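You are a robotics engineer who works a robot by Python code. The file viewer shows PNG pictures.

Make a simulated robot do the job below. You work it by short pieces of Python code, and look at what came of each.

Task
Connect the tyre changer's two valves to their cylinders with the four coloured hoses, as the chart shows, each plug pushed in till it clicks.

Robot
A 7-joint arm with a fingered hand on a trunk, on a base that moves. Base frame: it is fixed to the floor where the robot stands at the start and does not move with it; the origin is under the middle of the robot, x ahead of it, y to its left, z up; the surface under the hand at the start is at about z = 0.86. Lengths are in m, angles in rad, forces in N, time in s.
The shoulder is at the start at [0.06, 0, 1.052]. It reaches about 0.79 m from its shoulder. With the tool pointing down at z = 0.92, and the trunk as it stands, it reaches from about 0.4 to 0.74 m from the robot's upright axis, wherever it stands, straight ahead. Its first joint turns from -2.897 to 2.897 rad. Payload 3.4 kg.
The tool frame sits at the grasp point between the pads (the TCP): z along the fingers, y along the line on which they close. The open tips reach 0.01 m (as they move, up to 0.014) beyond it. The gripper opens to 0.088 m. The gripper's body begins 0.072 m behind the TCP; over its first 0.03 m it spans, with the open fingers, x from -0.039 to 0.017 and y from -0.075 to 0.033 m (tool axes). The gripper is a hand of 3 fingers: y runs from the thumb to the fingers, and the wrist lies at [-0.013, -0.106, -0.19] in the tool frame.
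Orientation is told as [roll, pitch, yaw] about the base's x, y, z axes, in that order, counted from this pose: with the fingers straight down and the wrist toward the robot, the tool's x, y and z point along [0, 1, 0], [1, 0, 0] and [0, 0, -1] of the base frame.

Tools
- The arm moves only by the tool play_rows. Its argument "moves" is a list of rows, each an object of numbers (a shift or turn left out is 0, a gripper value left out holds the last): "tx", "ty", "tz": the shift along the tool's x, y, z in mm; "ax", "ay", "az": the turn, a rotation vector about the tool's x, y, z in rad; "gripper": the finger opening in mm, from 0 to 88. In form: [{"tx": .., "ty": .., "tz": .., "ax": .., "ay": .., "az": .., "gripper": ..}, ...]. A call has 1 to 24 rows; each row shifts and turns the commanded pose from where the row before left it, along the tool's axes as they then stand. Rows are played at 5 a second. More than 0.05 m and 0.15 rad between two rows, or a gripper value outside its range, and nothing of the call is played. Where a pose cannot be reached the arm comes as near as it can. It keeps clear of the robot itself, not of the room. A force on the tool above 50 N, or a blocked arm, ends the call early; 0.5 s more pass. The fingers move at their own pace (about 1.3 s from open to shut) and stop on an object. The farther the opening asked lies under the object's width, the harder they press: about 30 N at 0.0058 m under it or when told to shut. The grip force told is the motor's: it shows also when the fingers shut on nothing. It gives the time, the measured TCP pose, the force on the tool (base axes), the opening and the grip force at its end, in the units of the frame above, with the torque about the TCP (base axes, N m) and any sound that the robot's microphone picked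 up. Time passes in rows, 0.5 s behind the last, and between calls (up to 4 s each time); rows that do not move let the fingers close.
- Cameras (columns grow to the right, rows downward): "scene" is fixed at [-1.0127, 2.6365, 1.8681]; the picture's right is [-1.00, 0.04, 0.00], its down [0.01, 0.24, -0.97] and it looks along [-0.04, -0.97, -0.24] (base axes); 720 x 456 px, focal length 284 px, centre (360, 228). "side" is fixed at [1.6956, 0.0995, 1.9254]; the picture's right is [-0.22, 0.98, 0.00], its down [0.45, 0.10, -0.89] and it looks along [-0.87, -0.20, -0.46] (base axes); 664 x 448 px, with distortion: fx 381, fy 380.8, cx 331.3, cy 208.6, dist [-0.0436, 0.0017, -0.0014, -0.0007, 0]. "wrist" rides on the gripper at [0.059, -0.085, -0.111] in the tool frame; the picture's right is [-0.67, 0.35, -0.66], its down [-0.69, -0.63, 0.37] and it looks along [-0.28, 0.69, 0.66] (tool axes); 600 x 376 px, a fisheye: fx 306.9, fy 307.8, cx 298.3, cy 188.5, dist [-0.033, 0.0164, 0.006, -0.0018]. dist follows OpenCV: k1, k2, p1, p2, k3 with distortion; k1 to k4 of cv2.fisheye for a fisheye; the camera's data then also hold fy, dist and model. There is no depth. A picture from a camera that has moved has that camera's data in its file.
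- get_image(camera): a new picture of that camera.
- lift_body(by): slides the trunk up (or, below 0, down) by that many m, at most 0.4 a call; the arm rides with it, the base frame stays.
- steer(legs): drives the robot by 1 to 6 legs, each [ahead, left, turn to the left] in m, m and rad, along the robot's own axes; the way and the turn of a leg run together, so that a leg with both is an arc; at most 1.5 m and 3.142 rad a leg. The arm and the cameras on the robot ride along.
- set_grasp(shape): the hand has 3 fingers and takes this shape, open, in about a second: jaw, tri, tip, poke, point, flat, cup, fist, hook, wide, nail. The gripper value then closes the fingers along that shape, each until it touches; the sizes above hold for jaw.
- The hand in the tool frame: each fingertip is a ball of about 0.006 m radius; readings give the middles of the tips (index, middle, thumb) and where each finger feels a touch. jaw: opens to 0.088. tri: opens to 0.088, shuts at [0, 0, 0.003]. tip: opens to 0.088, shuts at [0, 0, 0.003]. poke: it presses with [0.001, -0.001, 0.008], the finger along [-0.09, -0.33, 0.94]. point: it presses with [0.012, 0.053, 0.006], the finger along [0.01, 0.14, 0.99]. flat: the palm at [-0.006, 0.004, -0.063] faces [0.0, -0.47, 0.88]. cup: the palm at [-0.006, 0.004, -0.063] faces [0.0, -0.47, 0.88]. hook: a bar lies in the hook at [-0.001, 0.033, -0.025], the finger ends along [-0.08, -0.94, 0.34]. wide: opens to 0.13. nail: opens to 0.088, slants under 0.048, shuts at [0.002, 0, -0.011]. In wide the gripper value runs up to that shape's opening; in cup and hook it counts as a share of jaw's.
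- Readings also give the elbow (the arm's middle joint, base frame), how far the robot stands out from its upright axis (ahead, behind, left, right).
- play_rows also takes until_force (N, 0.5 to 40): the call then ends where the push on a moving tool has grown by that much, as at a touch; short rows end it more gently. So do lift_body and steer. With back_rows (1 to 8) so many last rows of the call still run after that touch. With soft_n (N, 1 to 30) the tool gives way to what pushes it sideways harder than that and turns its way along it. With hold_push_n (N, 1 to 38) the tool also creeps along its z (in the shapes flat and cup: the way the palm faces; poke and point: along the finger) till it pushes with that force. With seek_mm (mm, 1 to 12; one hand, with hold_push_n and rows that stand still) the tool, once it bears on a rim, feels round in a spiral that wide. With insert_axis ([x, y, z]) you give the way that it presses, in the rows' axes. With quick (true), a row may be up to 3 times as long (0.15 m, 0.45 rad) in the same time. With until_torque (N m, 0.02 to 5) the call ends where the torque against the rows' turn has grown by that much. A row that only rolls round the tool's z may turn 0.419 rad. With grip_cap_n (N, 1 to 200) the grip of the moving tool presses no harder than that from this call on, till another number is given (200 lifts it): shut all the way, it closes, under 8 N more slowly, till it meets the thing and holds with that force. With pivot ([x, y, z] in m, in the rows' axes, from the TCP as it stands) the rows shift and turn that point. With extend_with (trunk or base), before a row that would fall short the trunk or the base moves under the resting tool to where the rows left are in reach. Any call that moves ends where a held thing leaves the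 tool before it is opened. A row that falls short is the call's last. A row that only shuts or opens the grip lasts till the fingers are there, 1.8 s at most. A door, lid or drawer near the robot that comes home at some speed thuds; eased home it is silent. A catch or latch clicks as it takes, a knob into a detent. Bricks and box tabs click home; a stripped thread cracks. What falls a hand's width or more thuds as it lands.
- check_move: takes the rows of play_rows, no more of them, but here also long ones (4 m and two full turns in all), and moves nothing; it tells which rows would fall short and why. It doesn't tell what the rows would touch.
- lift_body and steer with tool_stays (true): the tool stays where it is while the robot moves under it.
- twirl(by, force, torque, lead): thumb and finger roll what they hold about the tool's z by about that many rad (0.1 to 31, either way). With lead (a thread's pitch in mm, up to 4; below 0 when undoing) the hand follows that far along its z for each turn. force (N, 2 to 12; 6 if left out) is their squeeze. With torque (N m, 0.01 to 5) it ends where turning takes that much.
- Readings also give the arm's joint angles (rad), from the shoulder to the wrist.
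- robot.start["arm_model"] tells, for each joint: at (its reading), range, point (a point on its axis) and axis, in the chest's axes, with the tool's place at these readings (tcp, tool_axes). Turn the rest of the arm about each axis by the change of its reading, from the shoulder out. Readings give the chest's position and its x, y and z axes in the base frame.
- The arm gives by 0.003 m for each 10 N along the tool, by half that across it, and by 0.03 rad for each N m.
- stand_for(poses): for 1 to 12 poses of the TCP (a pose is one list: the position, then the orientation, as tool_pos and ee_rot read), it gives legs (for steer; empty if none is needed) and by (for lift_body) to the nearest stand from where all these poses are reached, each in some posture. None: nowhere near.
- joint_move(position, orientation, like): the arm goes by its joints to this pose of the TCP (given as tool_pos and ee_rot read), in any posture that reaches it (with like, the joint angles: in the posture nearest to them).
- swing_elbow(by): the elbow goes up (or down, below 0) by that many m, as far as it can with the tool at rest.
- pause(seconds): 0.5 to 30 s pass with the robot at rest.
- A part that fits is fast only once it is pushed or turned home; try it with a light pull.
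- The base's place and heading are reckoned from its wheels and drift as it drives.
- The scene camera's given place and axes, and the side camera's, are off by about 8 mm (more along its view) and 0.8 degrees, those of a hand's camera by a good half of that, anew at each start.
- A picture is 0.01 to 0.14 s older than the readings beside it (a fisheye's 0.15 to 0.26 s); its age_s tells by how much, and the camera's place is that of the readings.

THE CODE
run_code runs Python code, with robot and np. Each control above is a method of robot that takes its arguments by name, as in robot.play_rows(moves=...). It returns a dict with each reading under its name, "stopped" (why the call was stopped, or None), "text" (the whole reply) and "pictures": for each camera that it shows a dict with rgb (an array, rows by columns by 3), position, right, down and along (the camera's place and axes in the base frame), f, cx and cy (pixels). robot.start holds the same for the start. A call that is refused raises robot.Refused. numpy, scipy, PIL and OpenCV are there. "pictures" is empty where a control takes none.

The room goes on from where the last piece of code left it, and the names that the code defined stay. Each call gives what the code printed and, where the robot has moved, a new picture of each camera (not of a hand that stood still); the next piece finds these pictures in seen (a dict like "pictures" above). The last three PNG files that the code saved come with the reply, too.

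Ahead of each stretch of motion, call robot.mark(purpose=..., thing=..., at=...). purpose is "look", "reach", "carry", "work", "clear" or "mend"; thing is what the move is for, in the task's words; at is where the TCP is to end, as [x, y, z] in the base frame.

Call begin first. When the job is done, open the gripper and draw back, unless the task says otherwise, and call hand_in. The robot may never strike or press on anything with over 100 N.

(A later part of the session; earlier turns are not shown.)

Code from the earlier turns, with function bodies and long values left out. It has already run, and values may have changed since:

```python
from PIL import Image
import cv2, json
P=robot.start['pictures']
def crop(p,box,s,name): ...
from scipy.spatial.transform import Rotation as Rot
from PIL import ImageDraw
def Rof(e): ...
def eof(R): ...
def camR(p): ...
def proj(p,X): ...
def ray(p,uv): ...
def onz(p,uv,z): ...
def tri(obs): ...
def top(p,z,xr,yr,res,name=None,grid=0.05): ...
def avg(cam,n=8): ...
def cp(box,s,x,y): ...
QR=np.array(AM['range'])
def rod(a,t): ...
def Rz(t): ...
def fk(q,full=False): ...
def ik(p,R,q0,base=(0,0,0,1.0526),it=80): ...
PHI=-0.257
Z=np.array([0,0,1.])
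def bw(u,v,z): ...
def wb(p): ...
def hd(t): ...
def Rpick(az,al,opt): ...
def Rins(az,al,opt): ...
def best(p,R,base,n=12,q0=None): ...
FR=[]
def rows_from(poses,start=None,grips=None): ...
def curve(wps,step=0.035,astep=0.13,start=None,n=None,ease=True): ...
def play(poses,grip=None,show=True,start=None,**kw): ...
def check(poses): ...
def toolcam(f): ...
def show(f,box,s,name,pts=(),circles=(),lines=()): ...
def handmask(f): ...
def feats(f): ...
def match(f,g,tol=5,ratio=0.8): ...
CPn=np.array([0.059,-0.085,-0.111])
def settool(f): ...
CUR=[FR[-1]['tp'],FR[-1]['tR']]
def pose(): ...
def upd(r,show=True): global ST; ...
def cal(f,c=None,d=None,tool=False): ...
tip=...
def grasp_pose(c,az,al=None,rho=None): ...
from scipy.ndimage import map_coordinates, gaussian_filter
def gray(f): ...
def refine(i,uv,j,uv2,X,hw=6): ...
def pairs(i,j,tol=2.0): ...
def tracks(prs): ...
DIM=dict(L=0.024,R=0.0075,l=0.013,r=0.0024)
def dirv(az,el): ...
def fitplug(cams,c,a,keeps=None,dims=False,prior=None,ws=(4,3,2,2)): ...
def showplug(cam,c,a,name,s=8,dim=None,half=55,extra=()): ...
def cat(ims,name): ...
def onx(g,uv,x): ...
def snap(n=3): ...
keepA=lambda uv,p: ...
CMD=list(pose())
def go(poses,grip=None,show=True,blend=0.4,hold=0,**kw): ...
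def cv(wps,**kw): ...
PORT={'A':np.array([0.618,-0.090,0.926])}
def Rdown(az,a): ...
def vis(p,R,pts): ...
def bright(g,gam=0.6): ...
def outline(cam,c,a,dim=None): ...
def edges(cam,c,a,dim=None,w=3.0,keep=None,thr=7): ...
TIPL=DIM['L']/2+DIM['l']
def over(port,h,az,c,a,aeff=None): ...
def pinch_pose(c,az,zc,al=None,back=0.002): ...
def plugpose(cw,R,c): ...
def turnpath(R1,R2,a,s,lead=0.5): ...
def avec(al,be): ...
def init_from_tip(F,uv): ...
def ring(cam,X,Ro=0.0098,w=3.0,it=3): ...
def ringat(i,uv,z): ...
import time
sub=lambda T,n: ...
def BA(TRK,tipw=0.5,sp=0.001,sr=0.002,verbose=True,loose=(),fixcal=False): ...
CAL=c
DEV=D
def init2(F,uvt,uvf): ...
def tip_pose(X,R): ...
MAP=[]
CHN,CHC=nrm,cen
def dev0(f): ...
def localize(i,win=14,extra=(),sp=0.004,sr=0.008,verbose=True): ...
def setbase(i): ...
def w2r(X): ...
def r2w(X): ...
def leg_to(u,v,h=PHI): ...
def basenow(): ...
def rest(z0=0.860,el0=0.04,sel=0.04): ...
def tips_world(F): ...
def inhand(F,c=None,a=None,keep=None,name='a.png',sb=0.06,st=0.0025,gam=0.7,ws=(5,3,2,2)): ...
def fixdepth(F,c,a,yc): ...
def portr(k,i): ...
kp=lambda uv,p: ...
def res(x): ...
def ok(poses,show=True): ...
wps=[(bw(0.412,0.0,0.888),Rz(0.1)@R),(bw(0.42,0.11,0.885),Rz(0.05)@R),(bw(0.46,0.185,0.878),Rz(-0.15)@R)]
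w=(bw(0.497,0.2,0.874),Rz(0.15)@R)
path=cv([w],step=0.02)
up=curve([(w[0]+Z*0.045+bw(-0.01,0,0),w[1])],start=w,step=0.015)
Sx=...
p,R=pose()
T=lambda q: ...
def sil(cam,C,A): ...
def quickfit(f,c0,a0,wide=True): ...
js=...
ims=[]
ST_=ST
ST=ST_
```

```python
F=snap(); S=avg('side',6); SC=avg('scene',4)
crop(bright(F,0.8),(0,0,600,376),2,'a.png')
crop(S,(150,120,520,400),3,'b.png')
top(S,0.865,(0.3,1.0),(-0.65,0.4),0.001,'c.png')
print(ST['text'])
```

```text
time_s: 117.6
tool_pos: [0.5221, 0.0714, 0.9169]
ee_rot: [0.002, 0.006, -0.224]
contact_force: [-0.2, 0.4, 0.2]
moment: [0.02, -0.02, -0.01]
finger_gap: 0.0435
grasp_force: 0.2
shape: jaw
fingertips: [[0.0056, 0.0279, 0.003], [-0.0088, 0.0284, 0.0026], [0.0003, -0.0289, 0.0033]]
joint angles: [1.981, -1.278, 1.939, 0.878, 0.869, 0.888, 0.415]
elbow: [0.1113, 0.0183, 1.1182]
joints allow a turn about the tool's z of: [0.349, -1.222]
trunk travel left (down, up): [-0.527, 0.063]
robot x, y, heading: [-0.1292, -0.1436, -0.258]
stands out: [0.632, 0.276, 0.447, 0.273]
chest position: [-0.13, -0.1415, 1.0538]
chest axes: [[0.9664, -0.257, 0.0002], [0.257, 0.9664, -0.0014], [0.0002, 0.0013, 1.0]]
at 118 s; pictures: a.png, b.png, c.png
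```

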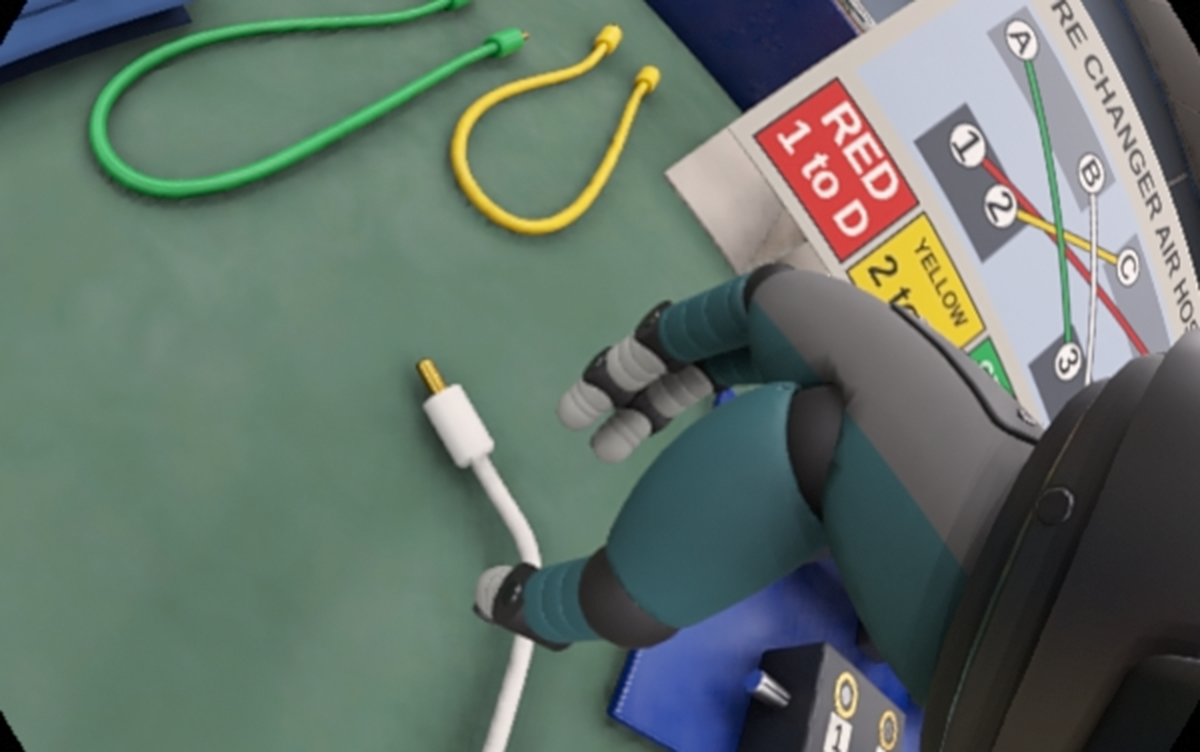

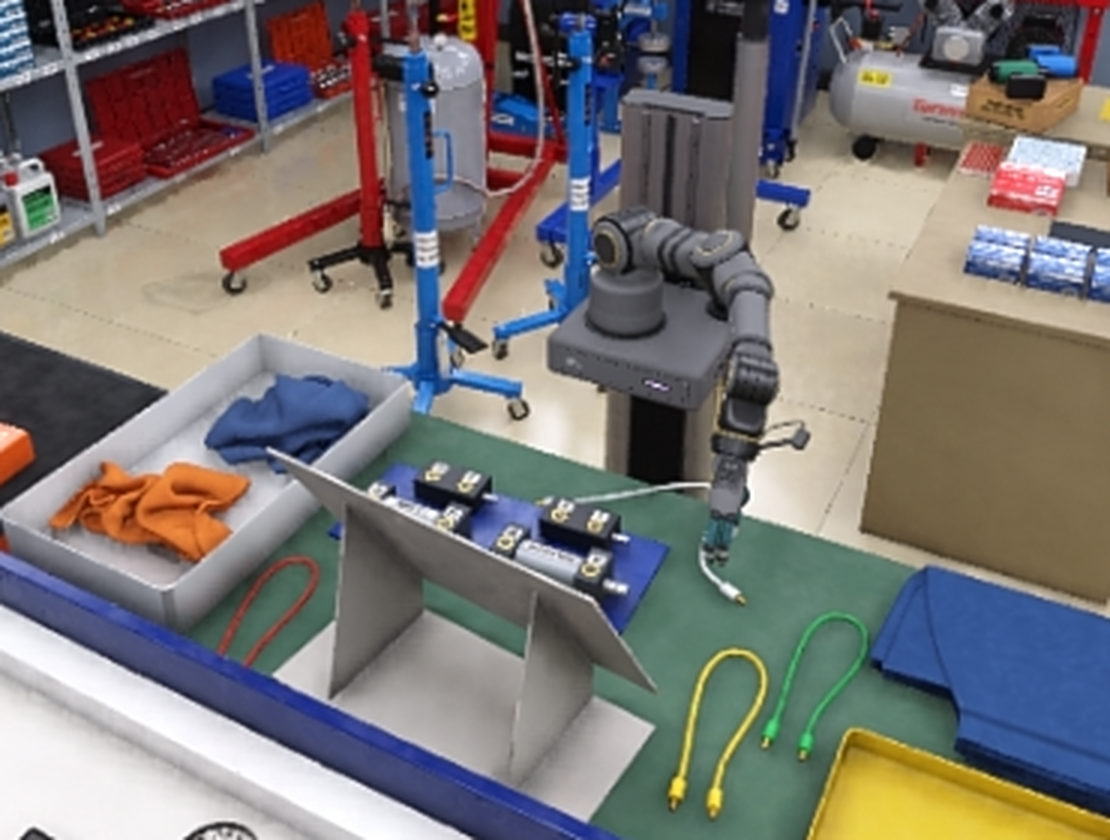

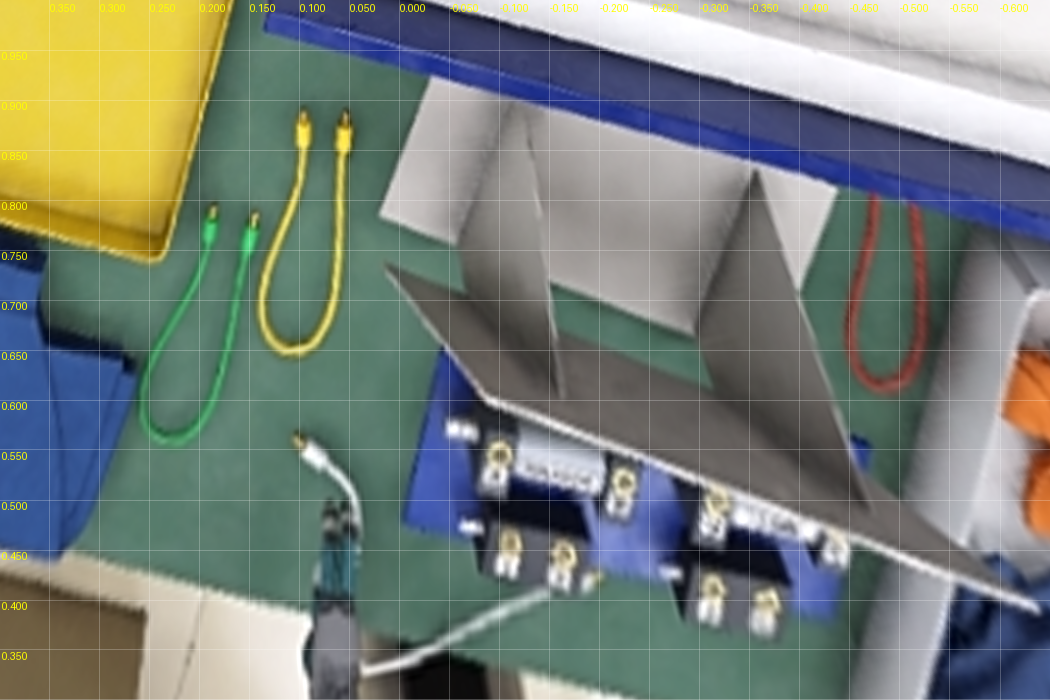

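```python
g=cal(F,d=dev0(F))
c0=onz(g,(229,212),0.867); t0=onz(g,(211,182),0.868); a0=t0-c0; a0/=np.linalg.norm(a0)
cW,aW,_=fitplug([g],c0,a0,prior=rest()); print(cW,aW,np.arctan2(aW[1],aW[0]),wb(cW))
showplug(g,cW,aW,'a.png')
print(QR); print({k:np.round(wb(v),4).tolist() for k,v in PORT.items()})
print(robot.start['arm_model'])
```

```text
fit n [57] rms px 0.3 sd mm/mrad [ 0.2  0.2  0.4 14.2 19.1]
[0.55364628 0.08480052 0.8677598 ] [0.53451112 0.84446935 0.03419602] 1.0064969841232416 [0.51390818 0.22274135 0.8677598 ]
[[-2.86234  2.86234]
 [-1.46608  2.05949]
 [-2.56563  2.56563]
 [ 0.03491  2.56563]
 [-2.86234  2.86234]
 [-2.00713  2.00713]
 [-3.00197  3.00197]]
{'A': [0.6187, 0.0706, 0.9271], 'B': [0.6239, -0.0509, 0.9266], 'C': [0.6287, -0.1454, 0.9263], 'D': [0.6319, -0.2611, 0.9271], '1': [0.5158, 0.0276, 0.9053], '2': [0.5176, -0.0235, 0.906], '3': [0.5217, -0.1721, 0.9052], '4': [0.5231, -0.2238, 0.9055]}
{'at': [1.52612, -0.7011, 1.65021, 1.38981, 0.54716, 1.02835, 0.25796], 'range': [[-2.86234, 2.86234], [-1.46608, 2.05949], [-2.56563, 2.56563], [0.03491, 2.56563], [-2.86234, 2.86234], [-2.00713, 2.00713], [-3.00197, 3.00197]], 'point': [[0.0604, -0.001, -0.1532], [0.0605, -0.0012, 0.0003], [0.0582, 0.0491, 0.0601], [0.0871, 0.1699, 0.1977], [0.1766, 0.2127, 0.2325], [0.3819, 0.259, 0.2509], [0.424, 0.2592, 0.195]], 'axis': [[-0.0004, 0.0012, -1.0], [0.999, 0.0446, -0.0004], [-0.0285, 0.6435, 0.7649], [-0.1135, 0.7582, -0.6421], [0.9718, 0.2191, 0.087], [-0.2044, 0.967, -0.1521], [0.6023, 0.0018, -0.7983]], 'slides': [False, False, False, False, False, False, False], 'tcp': [0.4879, 0.2721, 0.0611], 'tool_axes': [[-0.0008, 1.0, 0.0017], [1.0, 0.0008, 0.0006], [0.0006, 0.0017, -1.0]]}
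at 118 s; pictures: a.png
```

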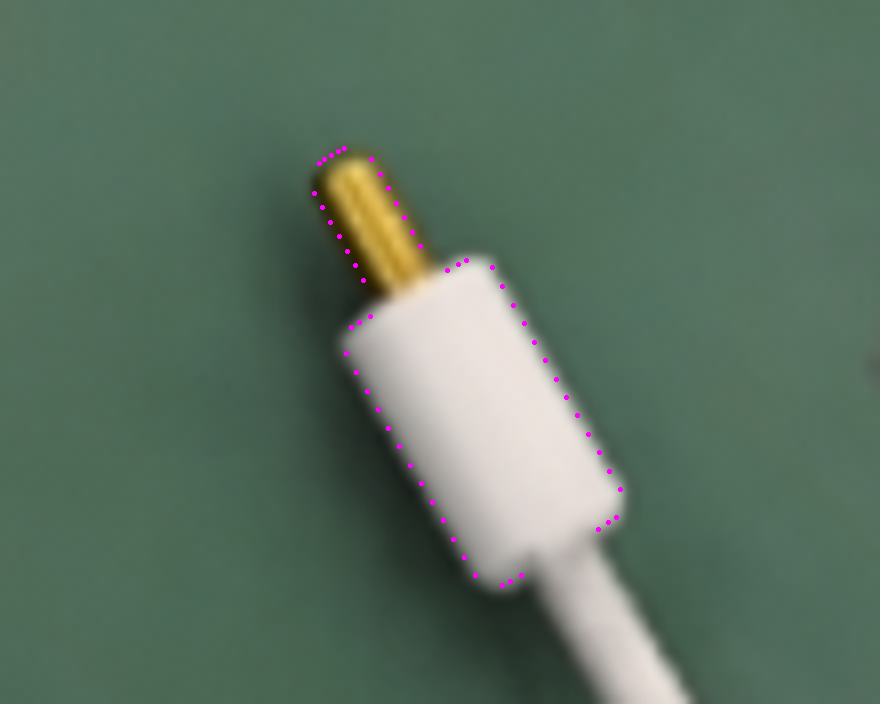

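```python
ch=np.array([-0.001,-0.0005,0.003]); ah=avec(13,-3.5)
GP=np.array([-0.001,0,0.0035])
def carry(pg,Rg,port,az,hov=0.012,zc=None,n=14,side=0.0):
    """way from the grasp pose to the hover over a port: the plug rises, swings down and travels in one curve"""
    R2=Rdown(az,ah); c1=pg+Rg@ch; c2=port+Z*(hov+TIPL); zc=zc or c2[2]+0.02; out=[]
    d=c2-c1; nrm=np.cross(Z,d); nrm/=np.linalg.norm(nrm)
    for s in np.linspace(0,1,41)[1:]:
        sm=lambda x: (lambda y: y*y*(3-2*y))(np.clip(x,0,1))
        h=sm((s-0.08)/0.87); c=c1+d*h+nrm*side*np.sin(np.pi*h)
        c[2]=c1[2]+(zc-c1[2])*(1-(1-min(s/0.45,1))**2)+(c2[2]-zc)*sm((s-0.72)/0.28)
        R=turnpath(Rg,R2,ah,np.clip((s-0.06)/0.84,0,1),1); out.append((c-R@ch,R))
    return out
def follow(poses,q,base):
    Q=[]
    for p,R in poses:
        q,e,el=ik(p,R,q,base,it=30)
        if e>1e-3: return None
        Q.append(q)
    return np.array(Q)
def marg(Q): return np.minimum(Q-QR[:,0],QR[:,1]-Q).min(0)
azW=np.arctan2(aW[1],aW[0]); pg,Rg=grasp_pose(cW,azW)
azB=PHI-np.radians(95)
way=carry(pg,Rg,PORT['B'],azB)
qn=np.array(ST['joint angles']); p0,R0n=pose(); b0=np.array(basenow())
for u in (-0.09,-0.03,0.03):
    for v in (-0.10,-0.04,0.02,0.08,0.14):
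        t=bw(u,v,0); b=np.array([t[0],t[1],PHI,b0[3]]); q=qn; good=True
        for s in np.linspace(0,1,8)[1:]:
            q,e,_=ik(p0,R0n,q,b0+(b-b0)*s)
        Q=follow(curve([(pg,Rg)],start=(p0,R0n))+way[::2]+[tip_pose(PORT['B']-Z*0.013,way[-1][1])],q,b)
        print(u,v,None if Q is None else (np.round(marg(Q),2),np.round(Q[-1],2)))
```

```text
-0.09 -0.1 None
-0.09 -0.04 None
-0.09 0.02 None
-0.09 0.08 None
-0.09 0.14 None
-0.03 -0.1 (array([0.43, 0.  , 0.27, 0.59, 1.83, 0.8 , 2.35]), array([ 2.44, -1.47,  2.29,  0.62, -0.63,  1.21,  0.46]))
-0.03 -0.04 (array([0.53, 0.  , 0.53, 0.83, 1.74, 1.01, 2.54]), array([ 2.34, -1.47,  2.03,  0.93, -0.41,  0.95,  0.45]))
-0.03 0.02 (array([0.52, 0.  , 0.45, 0.68, 1.64, 1.16, 2.54]), array([ 2.35, -1.47,  1.96,  1.09, -0.39,  0.77,  0.47]))
-0.03 0.08 (array([0.45, 0.  , 0.16, 0.58, 1.42, 1.29, 2.45]), array([ 2.41, -1.47,  1.94,  1.18, -0.42,  0.61,  0.5 ]))
-0.03 0.14 None
0.03 -0.1 (array([0.83, 0.  , 0.63, 0.78, 1.83, 0.92, 2.35]), array([ 2.03, -1.47,  1.94,  1.19, -0.27,  0.97,  0.45]))
0.03 -0.04 (array([0.83, 0.  , 0.61, 0.59, 1.74, 1.08, 2.53]), array([ 2.03, -1.47,  1.89,  1.37, -0.27,  0.78,  0.46]))
0.03 0.02 (array([0.78, 0.  , 0.47, 0.44, 1.64, 1.22, 2.51]), array([ 2.08, -1.47,  1.87,  1.5 , -0.3 ,  0.61,  0.49]))
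0.03 0.08 (array([0.67, 0.  , 0.  , 0.33, 1.53, 1.32, 2.45]), array([ 2.17, -1.47,  1.86,  1.57, -0.38,  0.46,  0.55]))
0.03 0.14 (array([0.47, 0.  , 0.  , 0.27, 1.66, 1.57, 2.14]), array([ 2.29, -1.47,  1.86,  1.59, -0.53,  0.32,  0.68]))
at 118 s; pictures: none, as the robot has not moved
```

```python
robot.mark(purpose='reach',thing='plug of the white hose',at=[float(x) for x in pg])
leg=leg_to(0.0,-0.03); print(leg)
r=upd(robot.steer(legs=[leg],tool_stays=True))
F=snap(); CMD[:]=list(pose()); i=len(FR)-1
localize(i); setbase(i)
g=cal(F); cW,aW,_=fitplug([g],cW,aW,prior=rest()); print(cW,aW,np.arctan2(aW[1],aW[0]))
showplug(g,cW,aW,'a.png')
```

```text
[0.08919115748361658, 0.14130127210327895, 0.0003766094311090096]
time_s: 121.7
tool_pos: [0.5236, 0.071, 0.9188]
ee_rot: [0.002, 0.004, -0.226]
contact_force: [0.6, 0.2, 0.4]
moment: [0.01, -0.05, 0.03]
finger_gap: 0.0435
grasp_force: 0.1
fingertips: [[0.0056, 0.0279, 0.003], [-0.0088, 0.0284, 0.0026], [0.0003, -0.0289, 0.0033]]
joint angles: [1.587, -0.777, 1.927, 1.897, 0.89, 0.452, -0.082]
elbow: [0.1332, 0.1333, 1.2323]
robot x, y, heading: [-0.0068, -0.0252, -0.26]
chest position: [-0.0067, -0.0272, 1.0535]
localized 298 inl 295 med px 0.12 dev [-1.1  1.2  0.5  1.8  2.3  3.7] sd [0.5 0.3 0.4 0.8 1.2 1.4] extra []
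fit n [57] rms px 0.29 sd mm/mrad [ 0.2  0.1  0.3 13.7 18.6]
[0.55512991 0.08347521 0.8672102 ] [0.54850657 0.83604425 0.01305954] 0.990163280308484
at 122 s; pictures: scene, wrist, side, a.png
```

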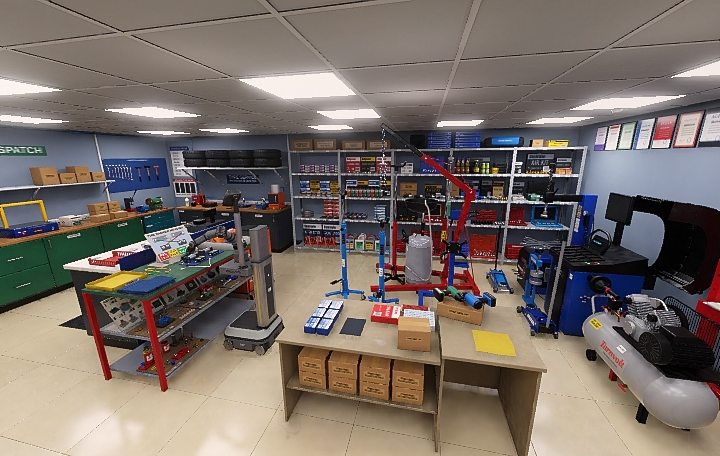

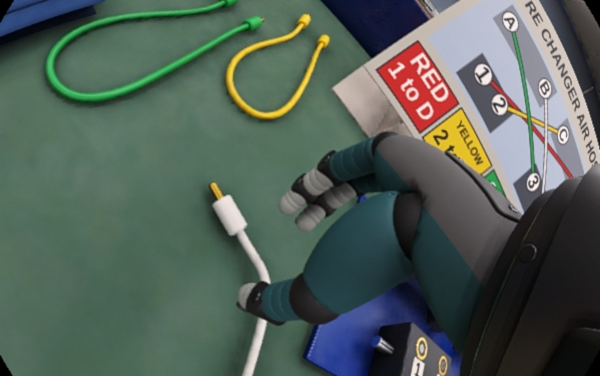

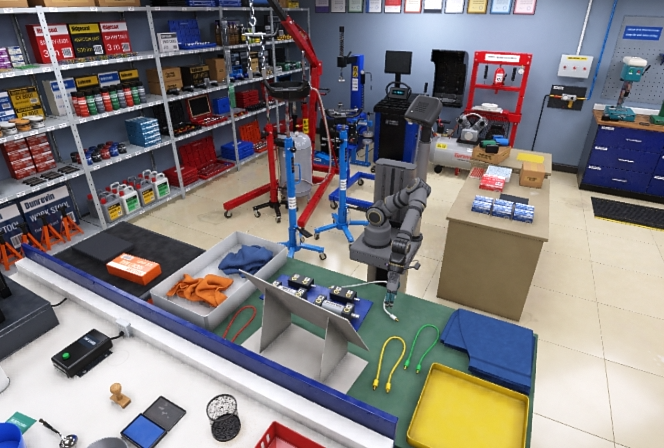

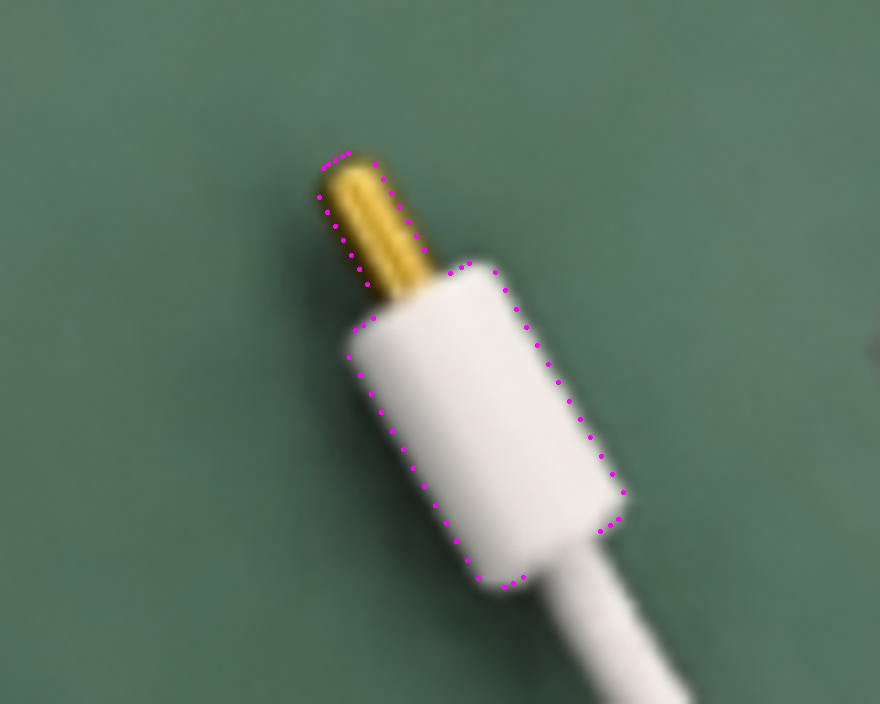

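```python
GP=np.array([-0.0005,0,0.0035]); ch=np.array([-0.0005,-0.0005,0.003])
azW=np.arctan2(aW[1],aW[0]); pg,Rg=grasp_pose(cW,azW); print(pg)
path=cv([(pg+Z*0.022,Rg),(pg+Z*0.014,Rg)],step=0.02,astep=0.1)
way=carry(pg,Rg,w2r(PORT['B']),azB)
full=curve(way,start=(pg,Rg),step=0.03,astep=0.11)
print(len(path),len(full),ok(path+[(pg,Rg)]+full))
if ok(path):
    r=go(path,grip=24,hold=1)
    F=snap(); g=cal(F); cW,aW,_=fitplug([g],cW,aW,prior=rest()); print(cW,aW,np.arctan2(aW[1],aW[0]))
    showplug(g,cW,aW,'a.png',extra=tips_world(F))
```

```text
[0.55478545 0.08334223 0.8707264 ]
6 17 True
time_s: 123.5
contact_force: [0.7, 0.5, 0.1]
moment: [0.02, 0.0, 0.01]
finger_gap: 0.022
grasp_force: 0.0
fingertips: [[0.005, 0.0178, 0.003], [-0.0086, 0.0174, 0.0035], [-0.0002, -0.0181, 0.0031]]
joint angles: [1.607, -0.986, 1.96, 1.843, 1.077, 0.37, 0.305]
elbow: [0.1488, 0.161, 1.1859]
at [0.5532 0.083  0.886 ] off mm [-1.6 -0.4  1.3] rot [0.005 0.004 0.002]
fit n [46] rms px 0.37 sd mm/mrad [ 0.2  0.2  0.4 14.8 20.9]
[0.5545726  0.08271931 0.86773141] [ 0.59795455  0.79848448 -0.06980606] 0.9280240396209412
at 124 s; pictures: scene, wrist, side, a.png
```

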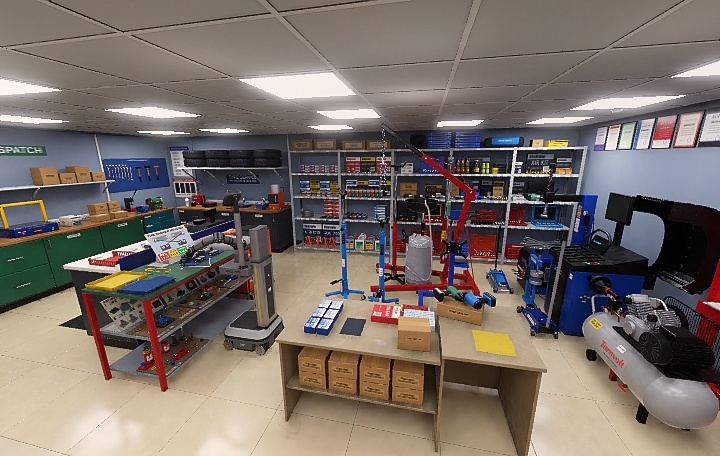

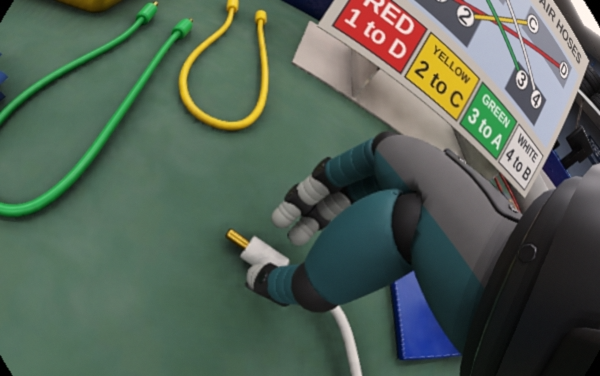

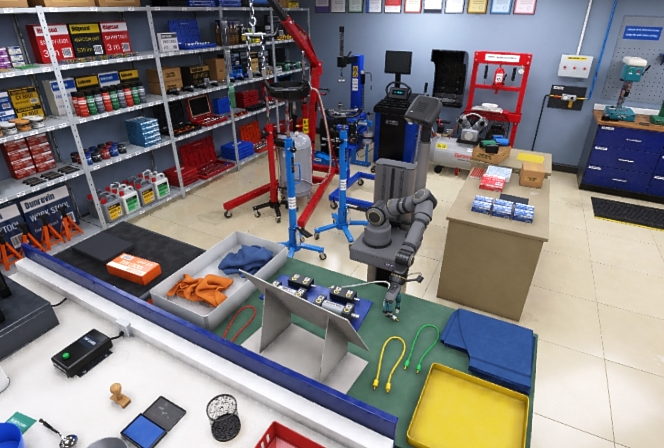

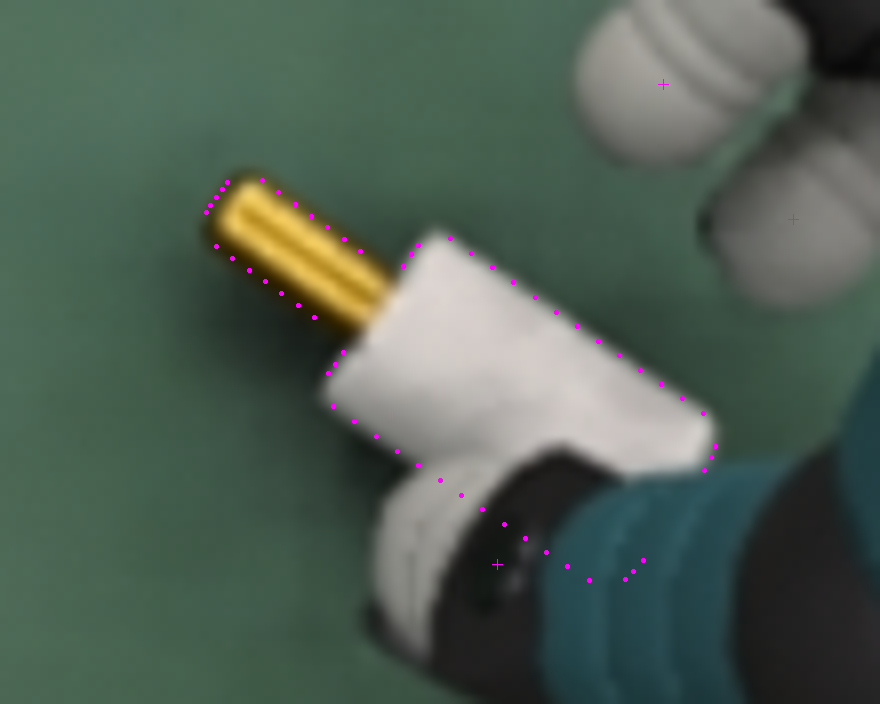

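```python
def nothumb(f):
    g=cal(f,tool=True); th=proj(g,np.array(f['st']['fingertips'][2]))
    return lambda uv,p: not (np.linalg.norm(uv-th)<17 or (uv[0]>th[0] and uv[1]>th[1]-14))
c2,a2,_=fitplug([cal(FR[-2]),cal(FR[-1])],cW,aW,keeps=[None,nothumb(FR[-1])],prior=rest()); print(c2,a2,np.arctan2(a2[1],a2[0]))
c3,a3,_=fitplug([cal(FR[-1])],cW,aW,keeps=[nothumb(FR[-1])],prior=rest(el0=a2[2],sel=0.01)); print(c3,a3,np.arctan2(a3[1],a3[0]))
cat([showplug(cal(FR[-2]),c2,a2,None,s=6),showplug(cal(FR[-1]),c2,a2,None,s=6)],'a.png')
```

```text
fit n [57, 43] rms px 0.42 sd mm/mrad [ 0.2  0.1  0.3  9.9 13.9]
[0.55445368 0.08344907 0.8682174 ] [ 0.59653712  0.80084832 -0.05277716] 0.9305790928616694
fit n [43] rms px 0.32 sd mm/mrad [0.2 0.2 0.4 8.  8.9]
[0.55444156 0.08275789 0.8678984 ] [ 0.59511051  0.80134086 -0.06079726] 0.9320200896382627
at 124 s; pictures: a.png
```

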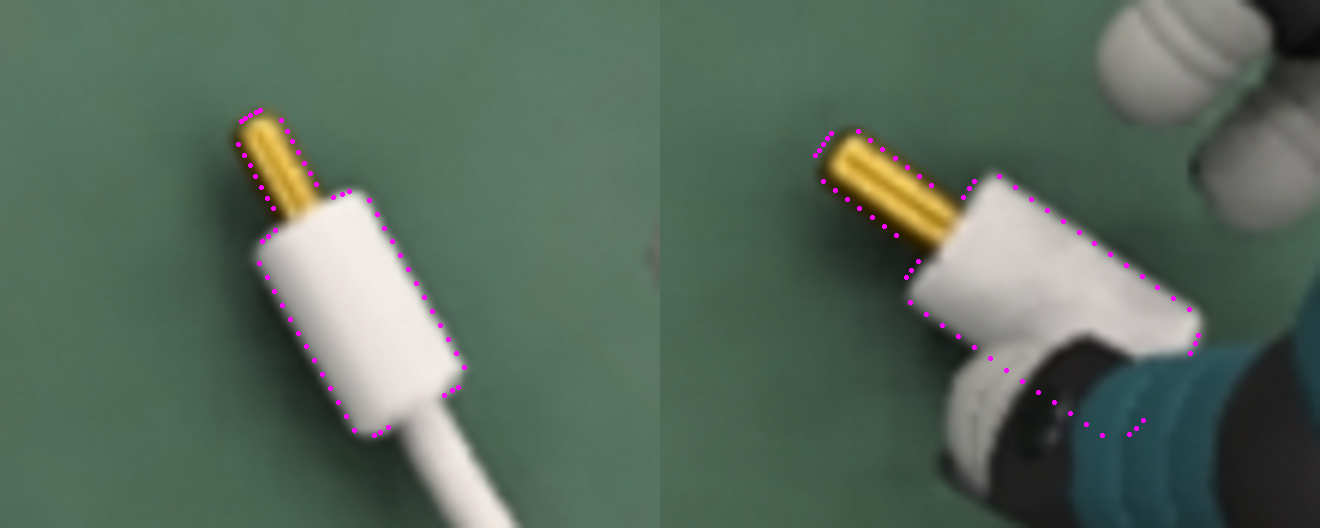

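```python
cW,aW=c3,a3; azW=np.arctan2(aW[1],aW[0]); pg,Rg=grasp_pose(cW,azW)
p,R=pose(); off=CMD[0]-p; print(off)
tgt=pg+np.array([off[0],off[1],0])*0.5
r=go([(tgt+Z*0.007,Rg),(tgt+Z*0.003,Rg),(tgt,Rg),(tgt-Z*0.002,Rg),(tgt-Z*0.004,Rg)],until_force=2.5)
r=upd(robot.play_rows(moves=[{'gripper':24},{'gripper':24},{'gripper':0},{'gripper':0},{'gripper':0}],hold_push_n=3,grip_cap_n=12))
F=snap(); CMD[:]=list(pose()); print(pose()[0])
g=cal(F,tool=True); c_,a_,_=fitplug([g],F['tR'].T@(cW-F['tp']),F['tR'].T@aW,keeps=[nothumb(F)],prior=lambda c,a:np.array([(c[1]+0.0005)/0.0004,(a[1]+0.03)/0.04]))
print(np.round(c_*1000,1),np.degrees([np.arctan2(a_[2],a_[0]),np.arcsin(a_[1])]),'world',F['tp']+F['tR']@c_,F['tR']@a_)
showplug(g,c_,a_,'a.png',extra=ST['fingertips'])
```

```text
[ 0.00093814  0.00021543 -0.00076197]
time_s: 125.1
contact_force: [-1.1, -1.0, 0.1]
moment: [-0.01, -0.01, -0.01]
finger_gap: 0.025
grasp_force: 0.1
fingertips: [[0.005, 0.0178, 0.003], [-0.009, 0.0181, 0.0027], [-0.0004, -0.0189, 0.0024]]
touch: [-, [-0.0127, 0.0166, 0.0092], -]
joint angles: [1.59, -1.07, 1.944, 1.826, 1.08, 0.386, 0.415]
elbow: [0.1488, 0.1723, 1.1684]
stopped in row 5: the force on the tool changed by as much as was asked; the commanded pose now lies on the row's line, as far along as the tool got
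at [0.5556 0.0817 0.8711] off mm [ 1.  -1.   3.7] rot [ 0.001 -0.002 -0.002]
time_s: 127.0
tool_pos: [0.5564, 0.0836, 0.8724]
ee_rot: [0.232, -0.065, -0.64]
contact_force: [0.8, 1.4, 3.6]
mean force: [0.08, 0.04, 2.7]
moment: [0.0, -0.01, 0.03]
finger_gap: 0.0069
grasp_force: 12.0
fingertips: [[0.0056, 0.0101, 0.0027], [-0.01, 0.0101, 0.0029], [0.0004, -0.0109, 0.0031]]
touch: [[0.0058, 0.0059, 0.0041], [-0.0116, 0.0072, 0.006], [0.0006, -0.0069, 0.0034]]
joint angles: [1.593, -1.072, 1.946, 1.824, 1.082, 0.384, 0.414]
elbow: [0.147, 0.1734, 1.1682]
robot x, y, heading: [-0.0069, -0.0253, -0.26]
chest position: [-0.0068, -0.0272, 1.0535]
[0.5550907  0.08392931 0.87265251]
fit n [39] rms px 0.37 sd mm/mrad [ 0.2  0.4  0.5 12.7 21.9]
[-1.3 -0.6  4.4] [16.14631047  3.67830622] world [0.55468472 0.08393189 0.86800571] [ 0.64933495  0.75910169 -0.0461383 ]
at 127 s; pictures: scene, wrist, side, a.png
```

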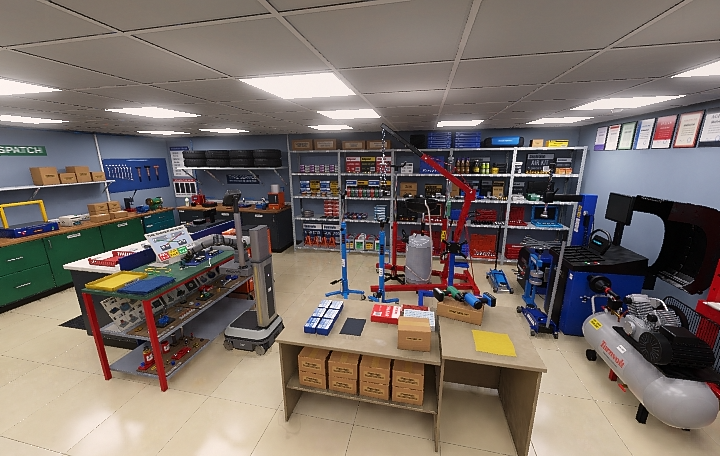

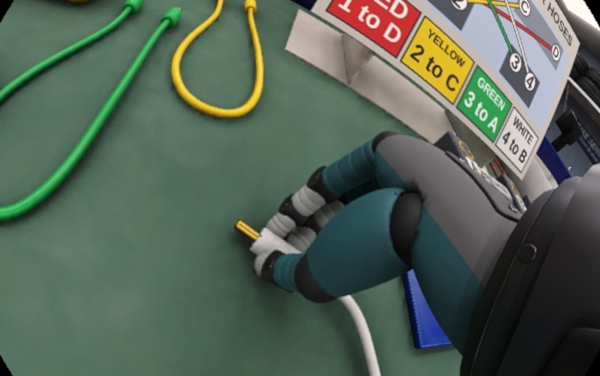

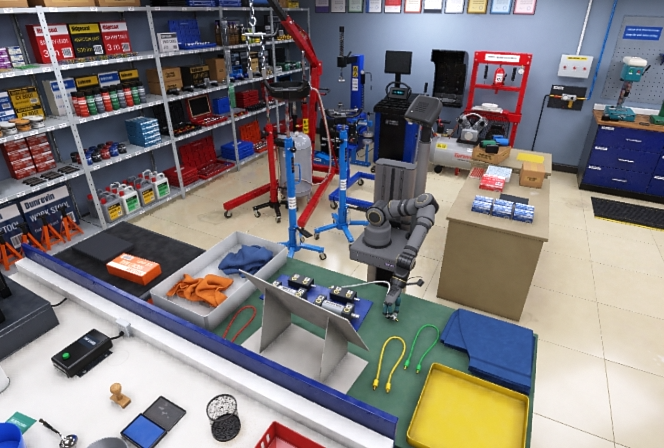

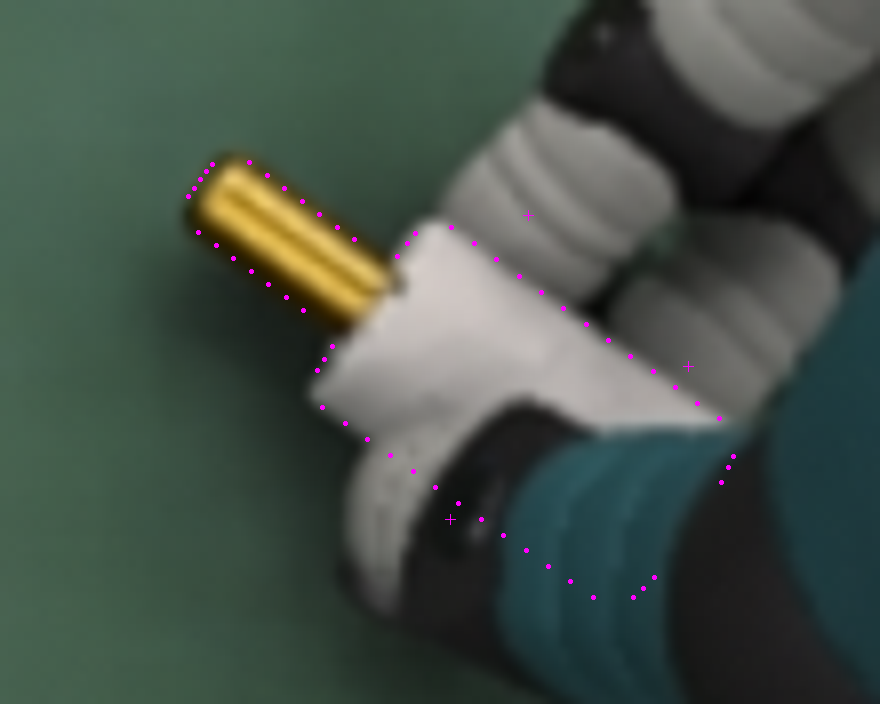

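```python
import time
def prep(p,R,win=10,nmax=140):
    """templates of the mapped marks as they will look from that pose"""
    f=dict(FR[-1]); f['tp'],f['tR']=p,R; hm=cv2.erode(handmask(f),np.ones((9,9),np.uint8)); hw=7
    yy,xx=np.mgrid[-hw:hw+1,-hw:hw+1]; o=np.array([xx.ravel(),yy.ravel()],float); g=cal(f,d=dev0(f)); out=[]; GC={}
    for (x,t),uv in zip(MAP,proj(g,np.array([m[0] for m in MAP]))):
        if not (hw+win+6<uv[0]<593-hw-win and hw+win+6<uv[1]<369-hw-win) or not hm[int(uv[1]),int(uv[0])]: continue
        vd=(x-g['position']); rg=np.linalg.norm(vd); vd/=rg
        j,uj=max(t,key=lambda q: vd@(x-FR[q[0]]['position'])/np.linalg.norm(x-FR[q[0]]['position'])); s=cal(FR[j],d=DEV[j]); sv=x-s['position']; rs=np.linalg.norm(sv); sv/=rs
        onchart=abs((x-CHC)@CHN)<0.004
        if not onchart and sv@vd<0.93: continue
        if not 0.5<rs/rg<2.0: continue
        n=CHN if onchart else vd+sv
        def tr(q): dd=ray(g,q); return proj(s,g['position']+dd*((x-g['position'])@n)/(dd@n))
        c0=tr(uv); A=np.array([tr(uv+[1,0])-c0,tr(uv+[0,1])-c0]).T; sv_=np.linalg.svd(A)[1]
        if sv_[0]>2.6 or sv_[1]<0.35: continue
        if j not in GC: GC[j]=gray(FR[j])
        out.append((x,map_coordinates(GC[j],(A@o+uj[:,None])[::-1],order=1,mode='nearest').reshape(2*hw+1,-1).astype(np.float32),uv))
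    return out
def fastloc(f,TP,win=10,extra=(),thr=0.8):
    G=gray(f).astype(np.float32); d00=dev0(f); d=d00.copy(); hw=7; X=np.array([t[0] for t in TP])
    for rnd,w in enumerate((win,3)):
        obs=[]
        for (x,T,_),uv in zip(TP,proj(cal(f,d=d),X)):
            u0,v0=int(round(uv[0])),int(round(uv[1]))
            if not (hw+w<=u0<600-hw-w and hw+w<=v0<376-hw-w): continue
            C=cv2.matchTemplate(G[v0-hw-w:v0+hw+w+1,u0-hw-w:u0+hw+w+1],T,cv2.TM_CCOEFF_NORMED); a,b=np.unravel_index(C.argmax(),C.shape)
            if C[a,b]<thr or a in (0,2*w) or b in (0,2*w): continue
            gx=(C[a,b+1]-C[a,b-1])/2; gy=(C[a+1,b]-C[a-1,b])/2; h0=C[a,b+1]+C[a,b-1]-2*C[a,b]; h1=(C[a+1,b+1]+C[a-1,b-1]-C[a+1,b-1]-C[a-1,b+1])/4; h2=C[a+1,b]+C[a-1,b]-2*C[a,b]
            if (h0+h2)/2+np.hypot((h0-h2)/2,h1)>-0.015: continue
            D=h0*h2-h1*h1; obs.append((x,np.array([u0+b-w-(h2*gx-h1*gy)/D,v0+a-w-(h0*gy-h1*gx)/D]),0.5))
        obs+=list(extra)
        if len(obs)<6: return d00,0,None
        Xo=np.array([q[0] for q in obs]); Uo=np.array([q[1] for q in obs]); So=np.array([q[2] for q in obs])[:,None]; sp=np.array([.002,.002,.001,.002,.002,.005])
        for sc in ((6,6,3,2,1) if rnd==0 else (1,1,1)):
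            u=proj(cal(f,d=d),Xo); e=((u-Uo)/So); J=np.stack([((proj(cal(f,d=d+1e-5*np.eye(6)[k]),Xo)-u)/So).ravel()/1e-5 for k in range(6)],1)
            W=np.repeat(1/(1+(e*e).sum(1)/(2*sc*sc)),2)/sc**2; H=J.T@(J*W[:,None])+np.diag(1/sp**2); d=d-np.linalg.solve(H,J.T@(W*e.ravel())+(d-d00)/sp**2)
    e=np.linalg.norm(proj(cal(f,d=d),Xo)-Uo,axis=1); return d,int((e<1).sum()),np.sqrt(np.diag(np.linalg.inv(H)))
def port_in(f,d,k): return f['tp']+Rot.from_rotvec(d[3:]).as_matrix().T@(PORT[k]-f['tp']-d[:3])
def frame(r=None):
    f=dict((r or robot.get_image(camera='wrist'))['pictures']['wrist']); settool(f); f['st']=dict(ST); FR.append(f); CUR[:]=[f['tp'],f['tR']]; return f
def held(f,c0,a0,wide=True):
    c,a,Q,s,br=quickfit(f,c0,a0,wide); g=bright(cal(f,tool=True),0.7)
    c2,a2,_=fitplug([g],c,a,keeps=[nothumb(f)],prior=lambda c_,a_:np.r_[(c_[1]-c0[1])/0.0003,(a_[1]-a0[1])/0.025,(c_-c)/0.001,(a_-a)/0.06],ws=(2,))
    return c2,a2,(np.round(Q,1),round(float(s),1),round(float(br),2),np.round((c2+a2*TIPL-c-a*TIPL)*1000,1))
def ab(a): return np.round(np.degrees([np.arctan2(a[2],a[0]),np.arcsin(a[1])]),1)
ch=np.array([-0.0013,-0.0005,0.0044]); ah=avec(17,2.5)
t=time.time(); print(held(F,ch,ah),time.time()-t)
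t=time.time(); TP=prep(*pose()); print(len(TP),time.time()-t)
t=time.time(); d,n,sd=fastloc(F,TP); print(np.round(d*1000,1),n,np.round(sd*1000,1),time.time()-t)
azB=PHI-np.radians(97)
p,R=pose(); way=carry(p,R,w2r(PORT['B']),azB,hov=0.012); full=cv(way,step=0.034,astep=0.125); print(len(full),ok(full+[(full[-1][0]-Z*0.025,full[-1][1])]))
TP=prep(*full[-1]); print(len(TP))
CAMH=np.array([0.065,-0.10,-0.13]); CAML=np.array([0.059,-0.085,-0.111])
for p_,R_ in full+[(full[-1][0]-Z*0.025,full[-1][1])]: print(np.round(wb(p_+R_@(ch+ah*TIPL)),3),np.round(wb(p_+R_@CAMH),3),np.round(wb(p_+R_@CAML),3))
f=dict(F); f['tp'],f['tR']=full[-1]; im=Image.fromarray((handmask(f)>0).astype(np.uint8)*90).convert('RGB'); dd=ImageDraw.Draw(im)
for x,T_,uv in TP: dd.ellipse([uv[0]-1,uv[1]-1,uv[0]+1,uv[1]+1],fill=(0,255,0))
for k in PORT: uv=proj(cal(f),PORT[k]); dd.text(tuple(uv),k,fill=(255,255,0))
im.save('a.png')
```

```text
fit n [39] rms px 0.29 sd mm/mrad [ 0.1  0.3  0.4 11.2 18.2]
(array([-0.00130162, -0.00056797,  0.0044801 ]), array([0.9619122 , 0.05950746, 0.26680288]), (array([-1.5,  0. ,  0.2]), 32.4, 1.0, array([ 0. ,  0.3, -0.2]))) 0.4052581787109375
589 1.011568307876587
[-1.6  0.6 -0.2 -0.2  1.2  2.8] 581 [0.5 0.2 0.3 0.5 1.  1. ] 0.25646543502807617
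15 True
234
[0.526 0.245 0.883] [0.427 0.294 1.023] [0.441 0.287 1.005]
[0.526 0.244 0.911] [0.43  0.304 1.05 ] [0.444 0.295 1.031]
[0.528 0.236 0.931] [0.436 0.311 1.065] [0.45  0.3   1.048]
[0.534 0.221 0.947] [0.445 0.31  1.075] [0.459 0.297 1.058]
[0.541 0.2   0.958] [0.456 0.302 1.078] [0.469 0.287 1.062]
[0.551 0.173 0.965] [0.468 0.288 1.075] [0.481 0.271 1.06 ]
[0.561 0.143 0.967] [0.481 0.268 1.066] [0.493 0.251 1.053]
[0.572 0.111 0.965] [0.494 0.246 1.053] [0.506 0.227 1.041]
[0.584 0.079 0.963] [0.506 0.221 1.039] [0.518 0.202 1.029]
[0.594 0.047 0.962] [0.517 0.195 1.024] [0.529 0.175 1.016]
[0.604 0.017 0.96 ] [0.526 0.17  1.009] [0.538 0.149 1.003]
[ 0.613 -0.01   0.959] [0.534 0.147 0.994] [0.546 0.125 0.99 ]
[ 0.619 -0.031  0.953] [0.538 0.127 0.975] [0.551 0.105 0.973]
[ 0.623 -0.047  0.946] [0.54  0.112 0.955] [0.552 0.09  0.954]
[ 0.624 -0.052  0.939] [0.541 0.106 0.944] [0.553 0.084 0.943]
[ 0.624 -0.052  0.914] [0.541 0.106 0.919] [0.553 0.084 0.918]
at 127 s; pictures: scene, wrist, side, a.png
```

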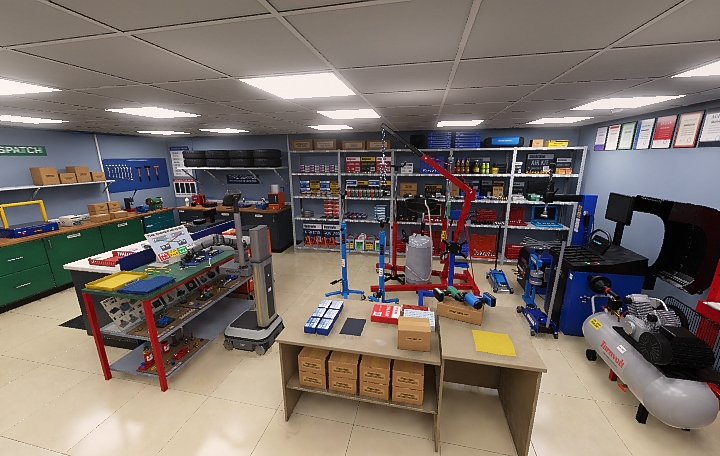

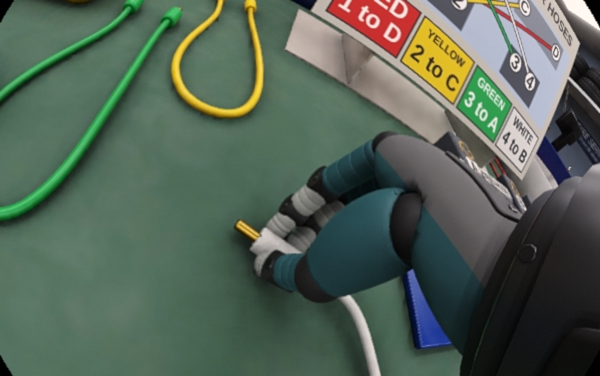

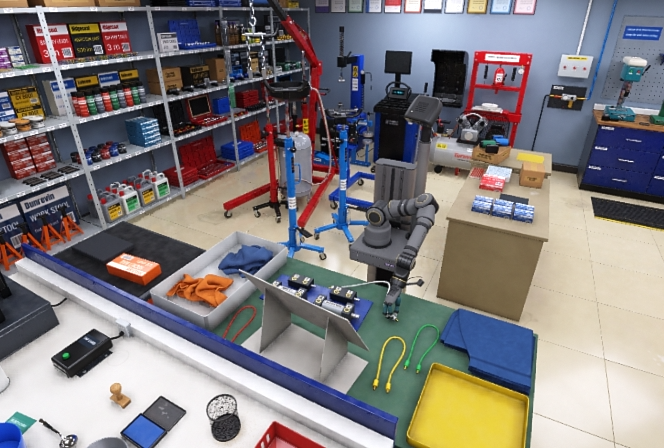

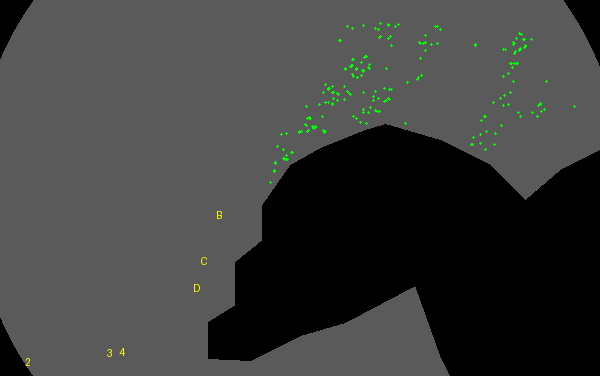

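```python
def measure(r,k,TP):
    global ch,ah
    f=frame(r); c,a,info=held(f,ch,ah); d,n,sd=fastloc(f,TP); DEV[len(FR)-1]=d; P=port_in(f,d,k)
    good=info[1]>22 and info[2]>0.6 and ST['finger_gap']>0.004 and ST['finger_gap']<0.011 and n>15
    tip=f['tp']+f['tR']@(c+a*TIPL)
    print('held',np.round(c*1000,1),ab(a),info,'| loc',n,np.round(d*1000,1),None if sd is None else np.round(sd*1000,1),'| tip-port',np.round((tip-P)*1000,1),'axis',np.round(f['tR']@a,3),'good',good)
    if good: ch,ah=c,a
    return f,P,tip,good
def enter(P,az,cap=16):
    R=Rdown(az,ah); return go([tip_pose(P+Z*h,R) for h in (0.008,0.005,0.002,-0.002,-0.006,-0.010,-0.014)],grip=0,grip_cap_n=cap,until_force=3)
robot.mark(purpose='carry',thing='plug of the white hose to port B',at=[float(x) for x in full[-1][0]-Z*0.025])
r=go(full,grip=0,hold=2,grip_cap_n=16,blend=0.8)
f1,P,tip,good=measure(r,'B',TP); f2=None
if good and 8<ab(ah)[0]<36:
    tilt=np.degrees(np.arccos(-(f1['tR']@ah)[2]))
    if tilt>6 or np.linalg.norm((tip-P)[:2])>0.005:
        r=go(cv([tip_pose(P+Z*0.009,Rdown(azB,ah))],step=0.01,astep=0.08),grip=0,hold=1,grip_cap_n=16,blend=0.8)
        f2,P,tip,good=measure(r,'B',TP)
    if good:
        r=enter(P,azB); f3=frame(r)
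        print('tip-port',np.round((f3['tp']+f3['tR']@(ch+ah*TIPL)-P)*1000,1))
        showplug(bright(cal(f3,tool=True)),ch,ah,'b.png',extra=[f3['tR'].T@(P-f3['tp'])])
fh=f2 or f1
showplug(bright(cal(fh,tool=True)),ch,ah,'a.png',extra=[fh['tR'].T@(P+0.0112*hd(t)-fh['tp']) for t in np.arange(0,6.28,0.785)])
```

```text
time_s: 130.7
contact_force: [-0.7, 0.7, 0.4]
mean force: [0.21, -0.21, -0.41]
moment: [0.01, -0.01, -0.01]
finger_gap: 0.0071
grasp_force: 16.6
fingertips: [[0.0043, 0.009, 0.0025], [-0.0089, 0.0096, 0.0027], [0.0005, -0.0098, 0.0031]]
touch: [[0.0046, 0.006, 0.0041], [-0.009, 0.0061, 0.0044], [-0.0003, -0.007, 0.004]]
joint angles: [2.194, -1.375, 1.909, 1.196, -0.171, 0.815, 0.216]
elbow: [0.2706, 0.0954, 1.0944]
at [ 0.5923 -0.2065  0.9622] off mm [-0.4 -1.3 -1.4] rot [-0.004  0.007  0.   ]
Traceback (most recent call last):
  File "code82", line 13, in <module>
    f1,P,tip,good=measure(r,'B',TP); f2=None
                  ~~~~~~~^^^^^^^^^^
  File "code82", line 3, in measure
    f=frame(r); c,a,info=held(f,ch,ah); d,n,sd=fastloc(f,TP); DEV[len(FR)-1]=d; P=port_in(f,d,k)
  File "code81", line 41, in frame
    f=dict((r or robot.get_image(camera='wrist'))['pictures']['wrist']); settool(f); f['st']=dict(ST); FR.append(f); CUR[:]=[f['tp'],f['tR']]; return f
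           ~~~~~~~~~~~~~~~~~~~~~~~~~~~~~~~~~~~~~~~~~~~~~~~~~~^^^^^^^^^
KeyError: 'wrist'
at 131 s; pictures: scene, wrist, side
```

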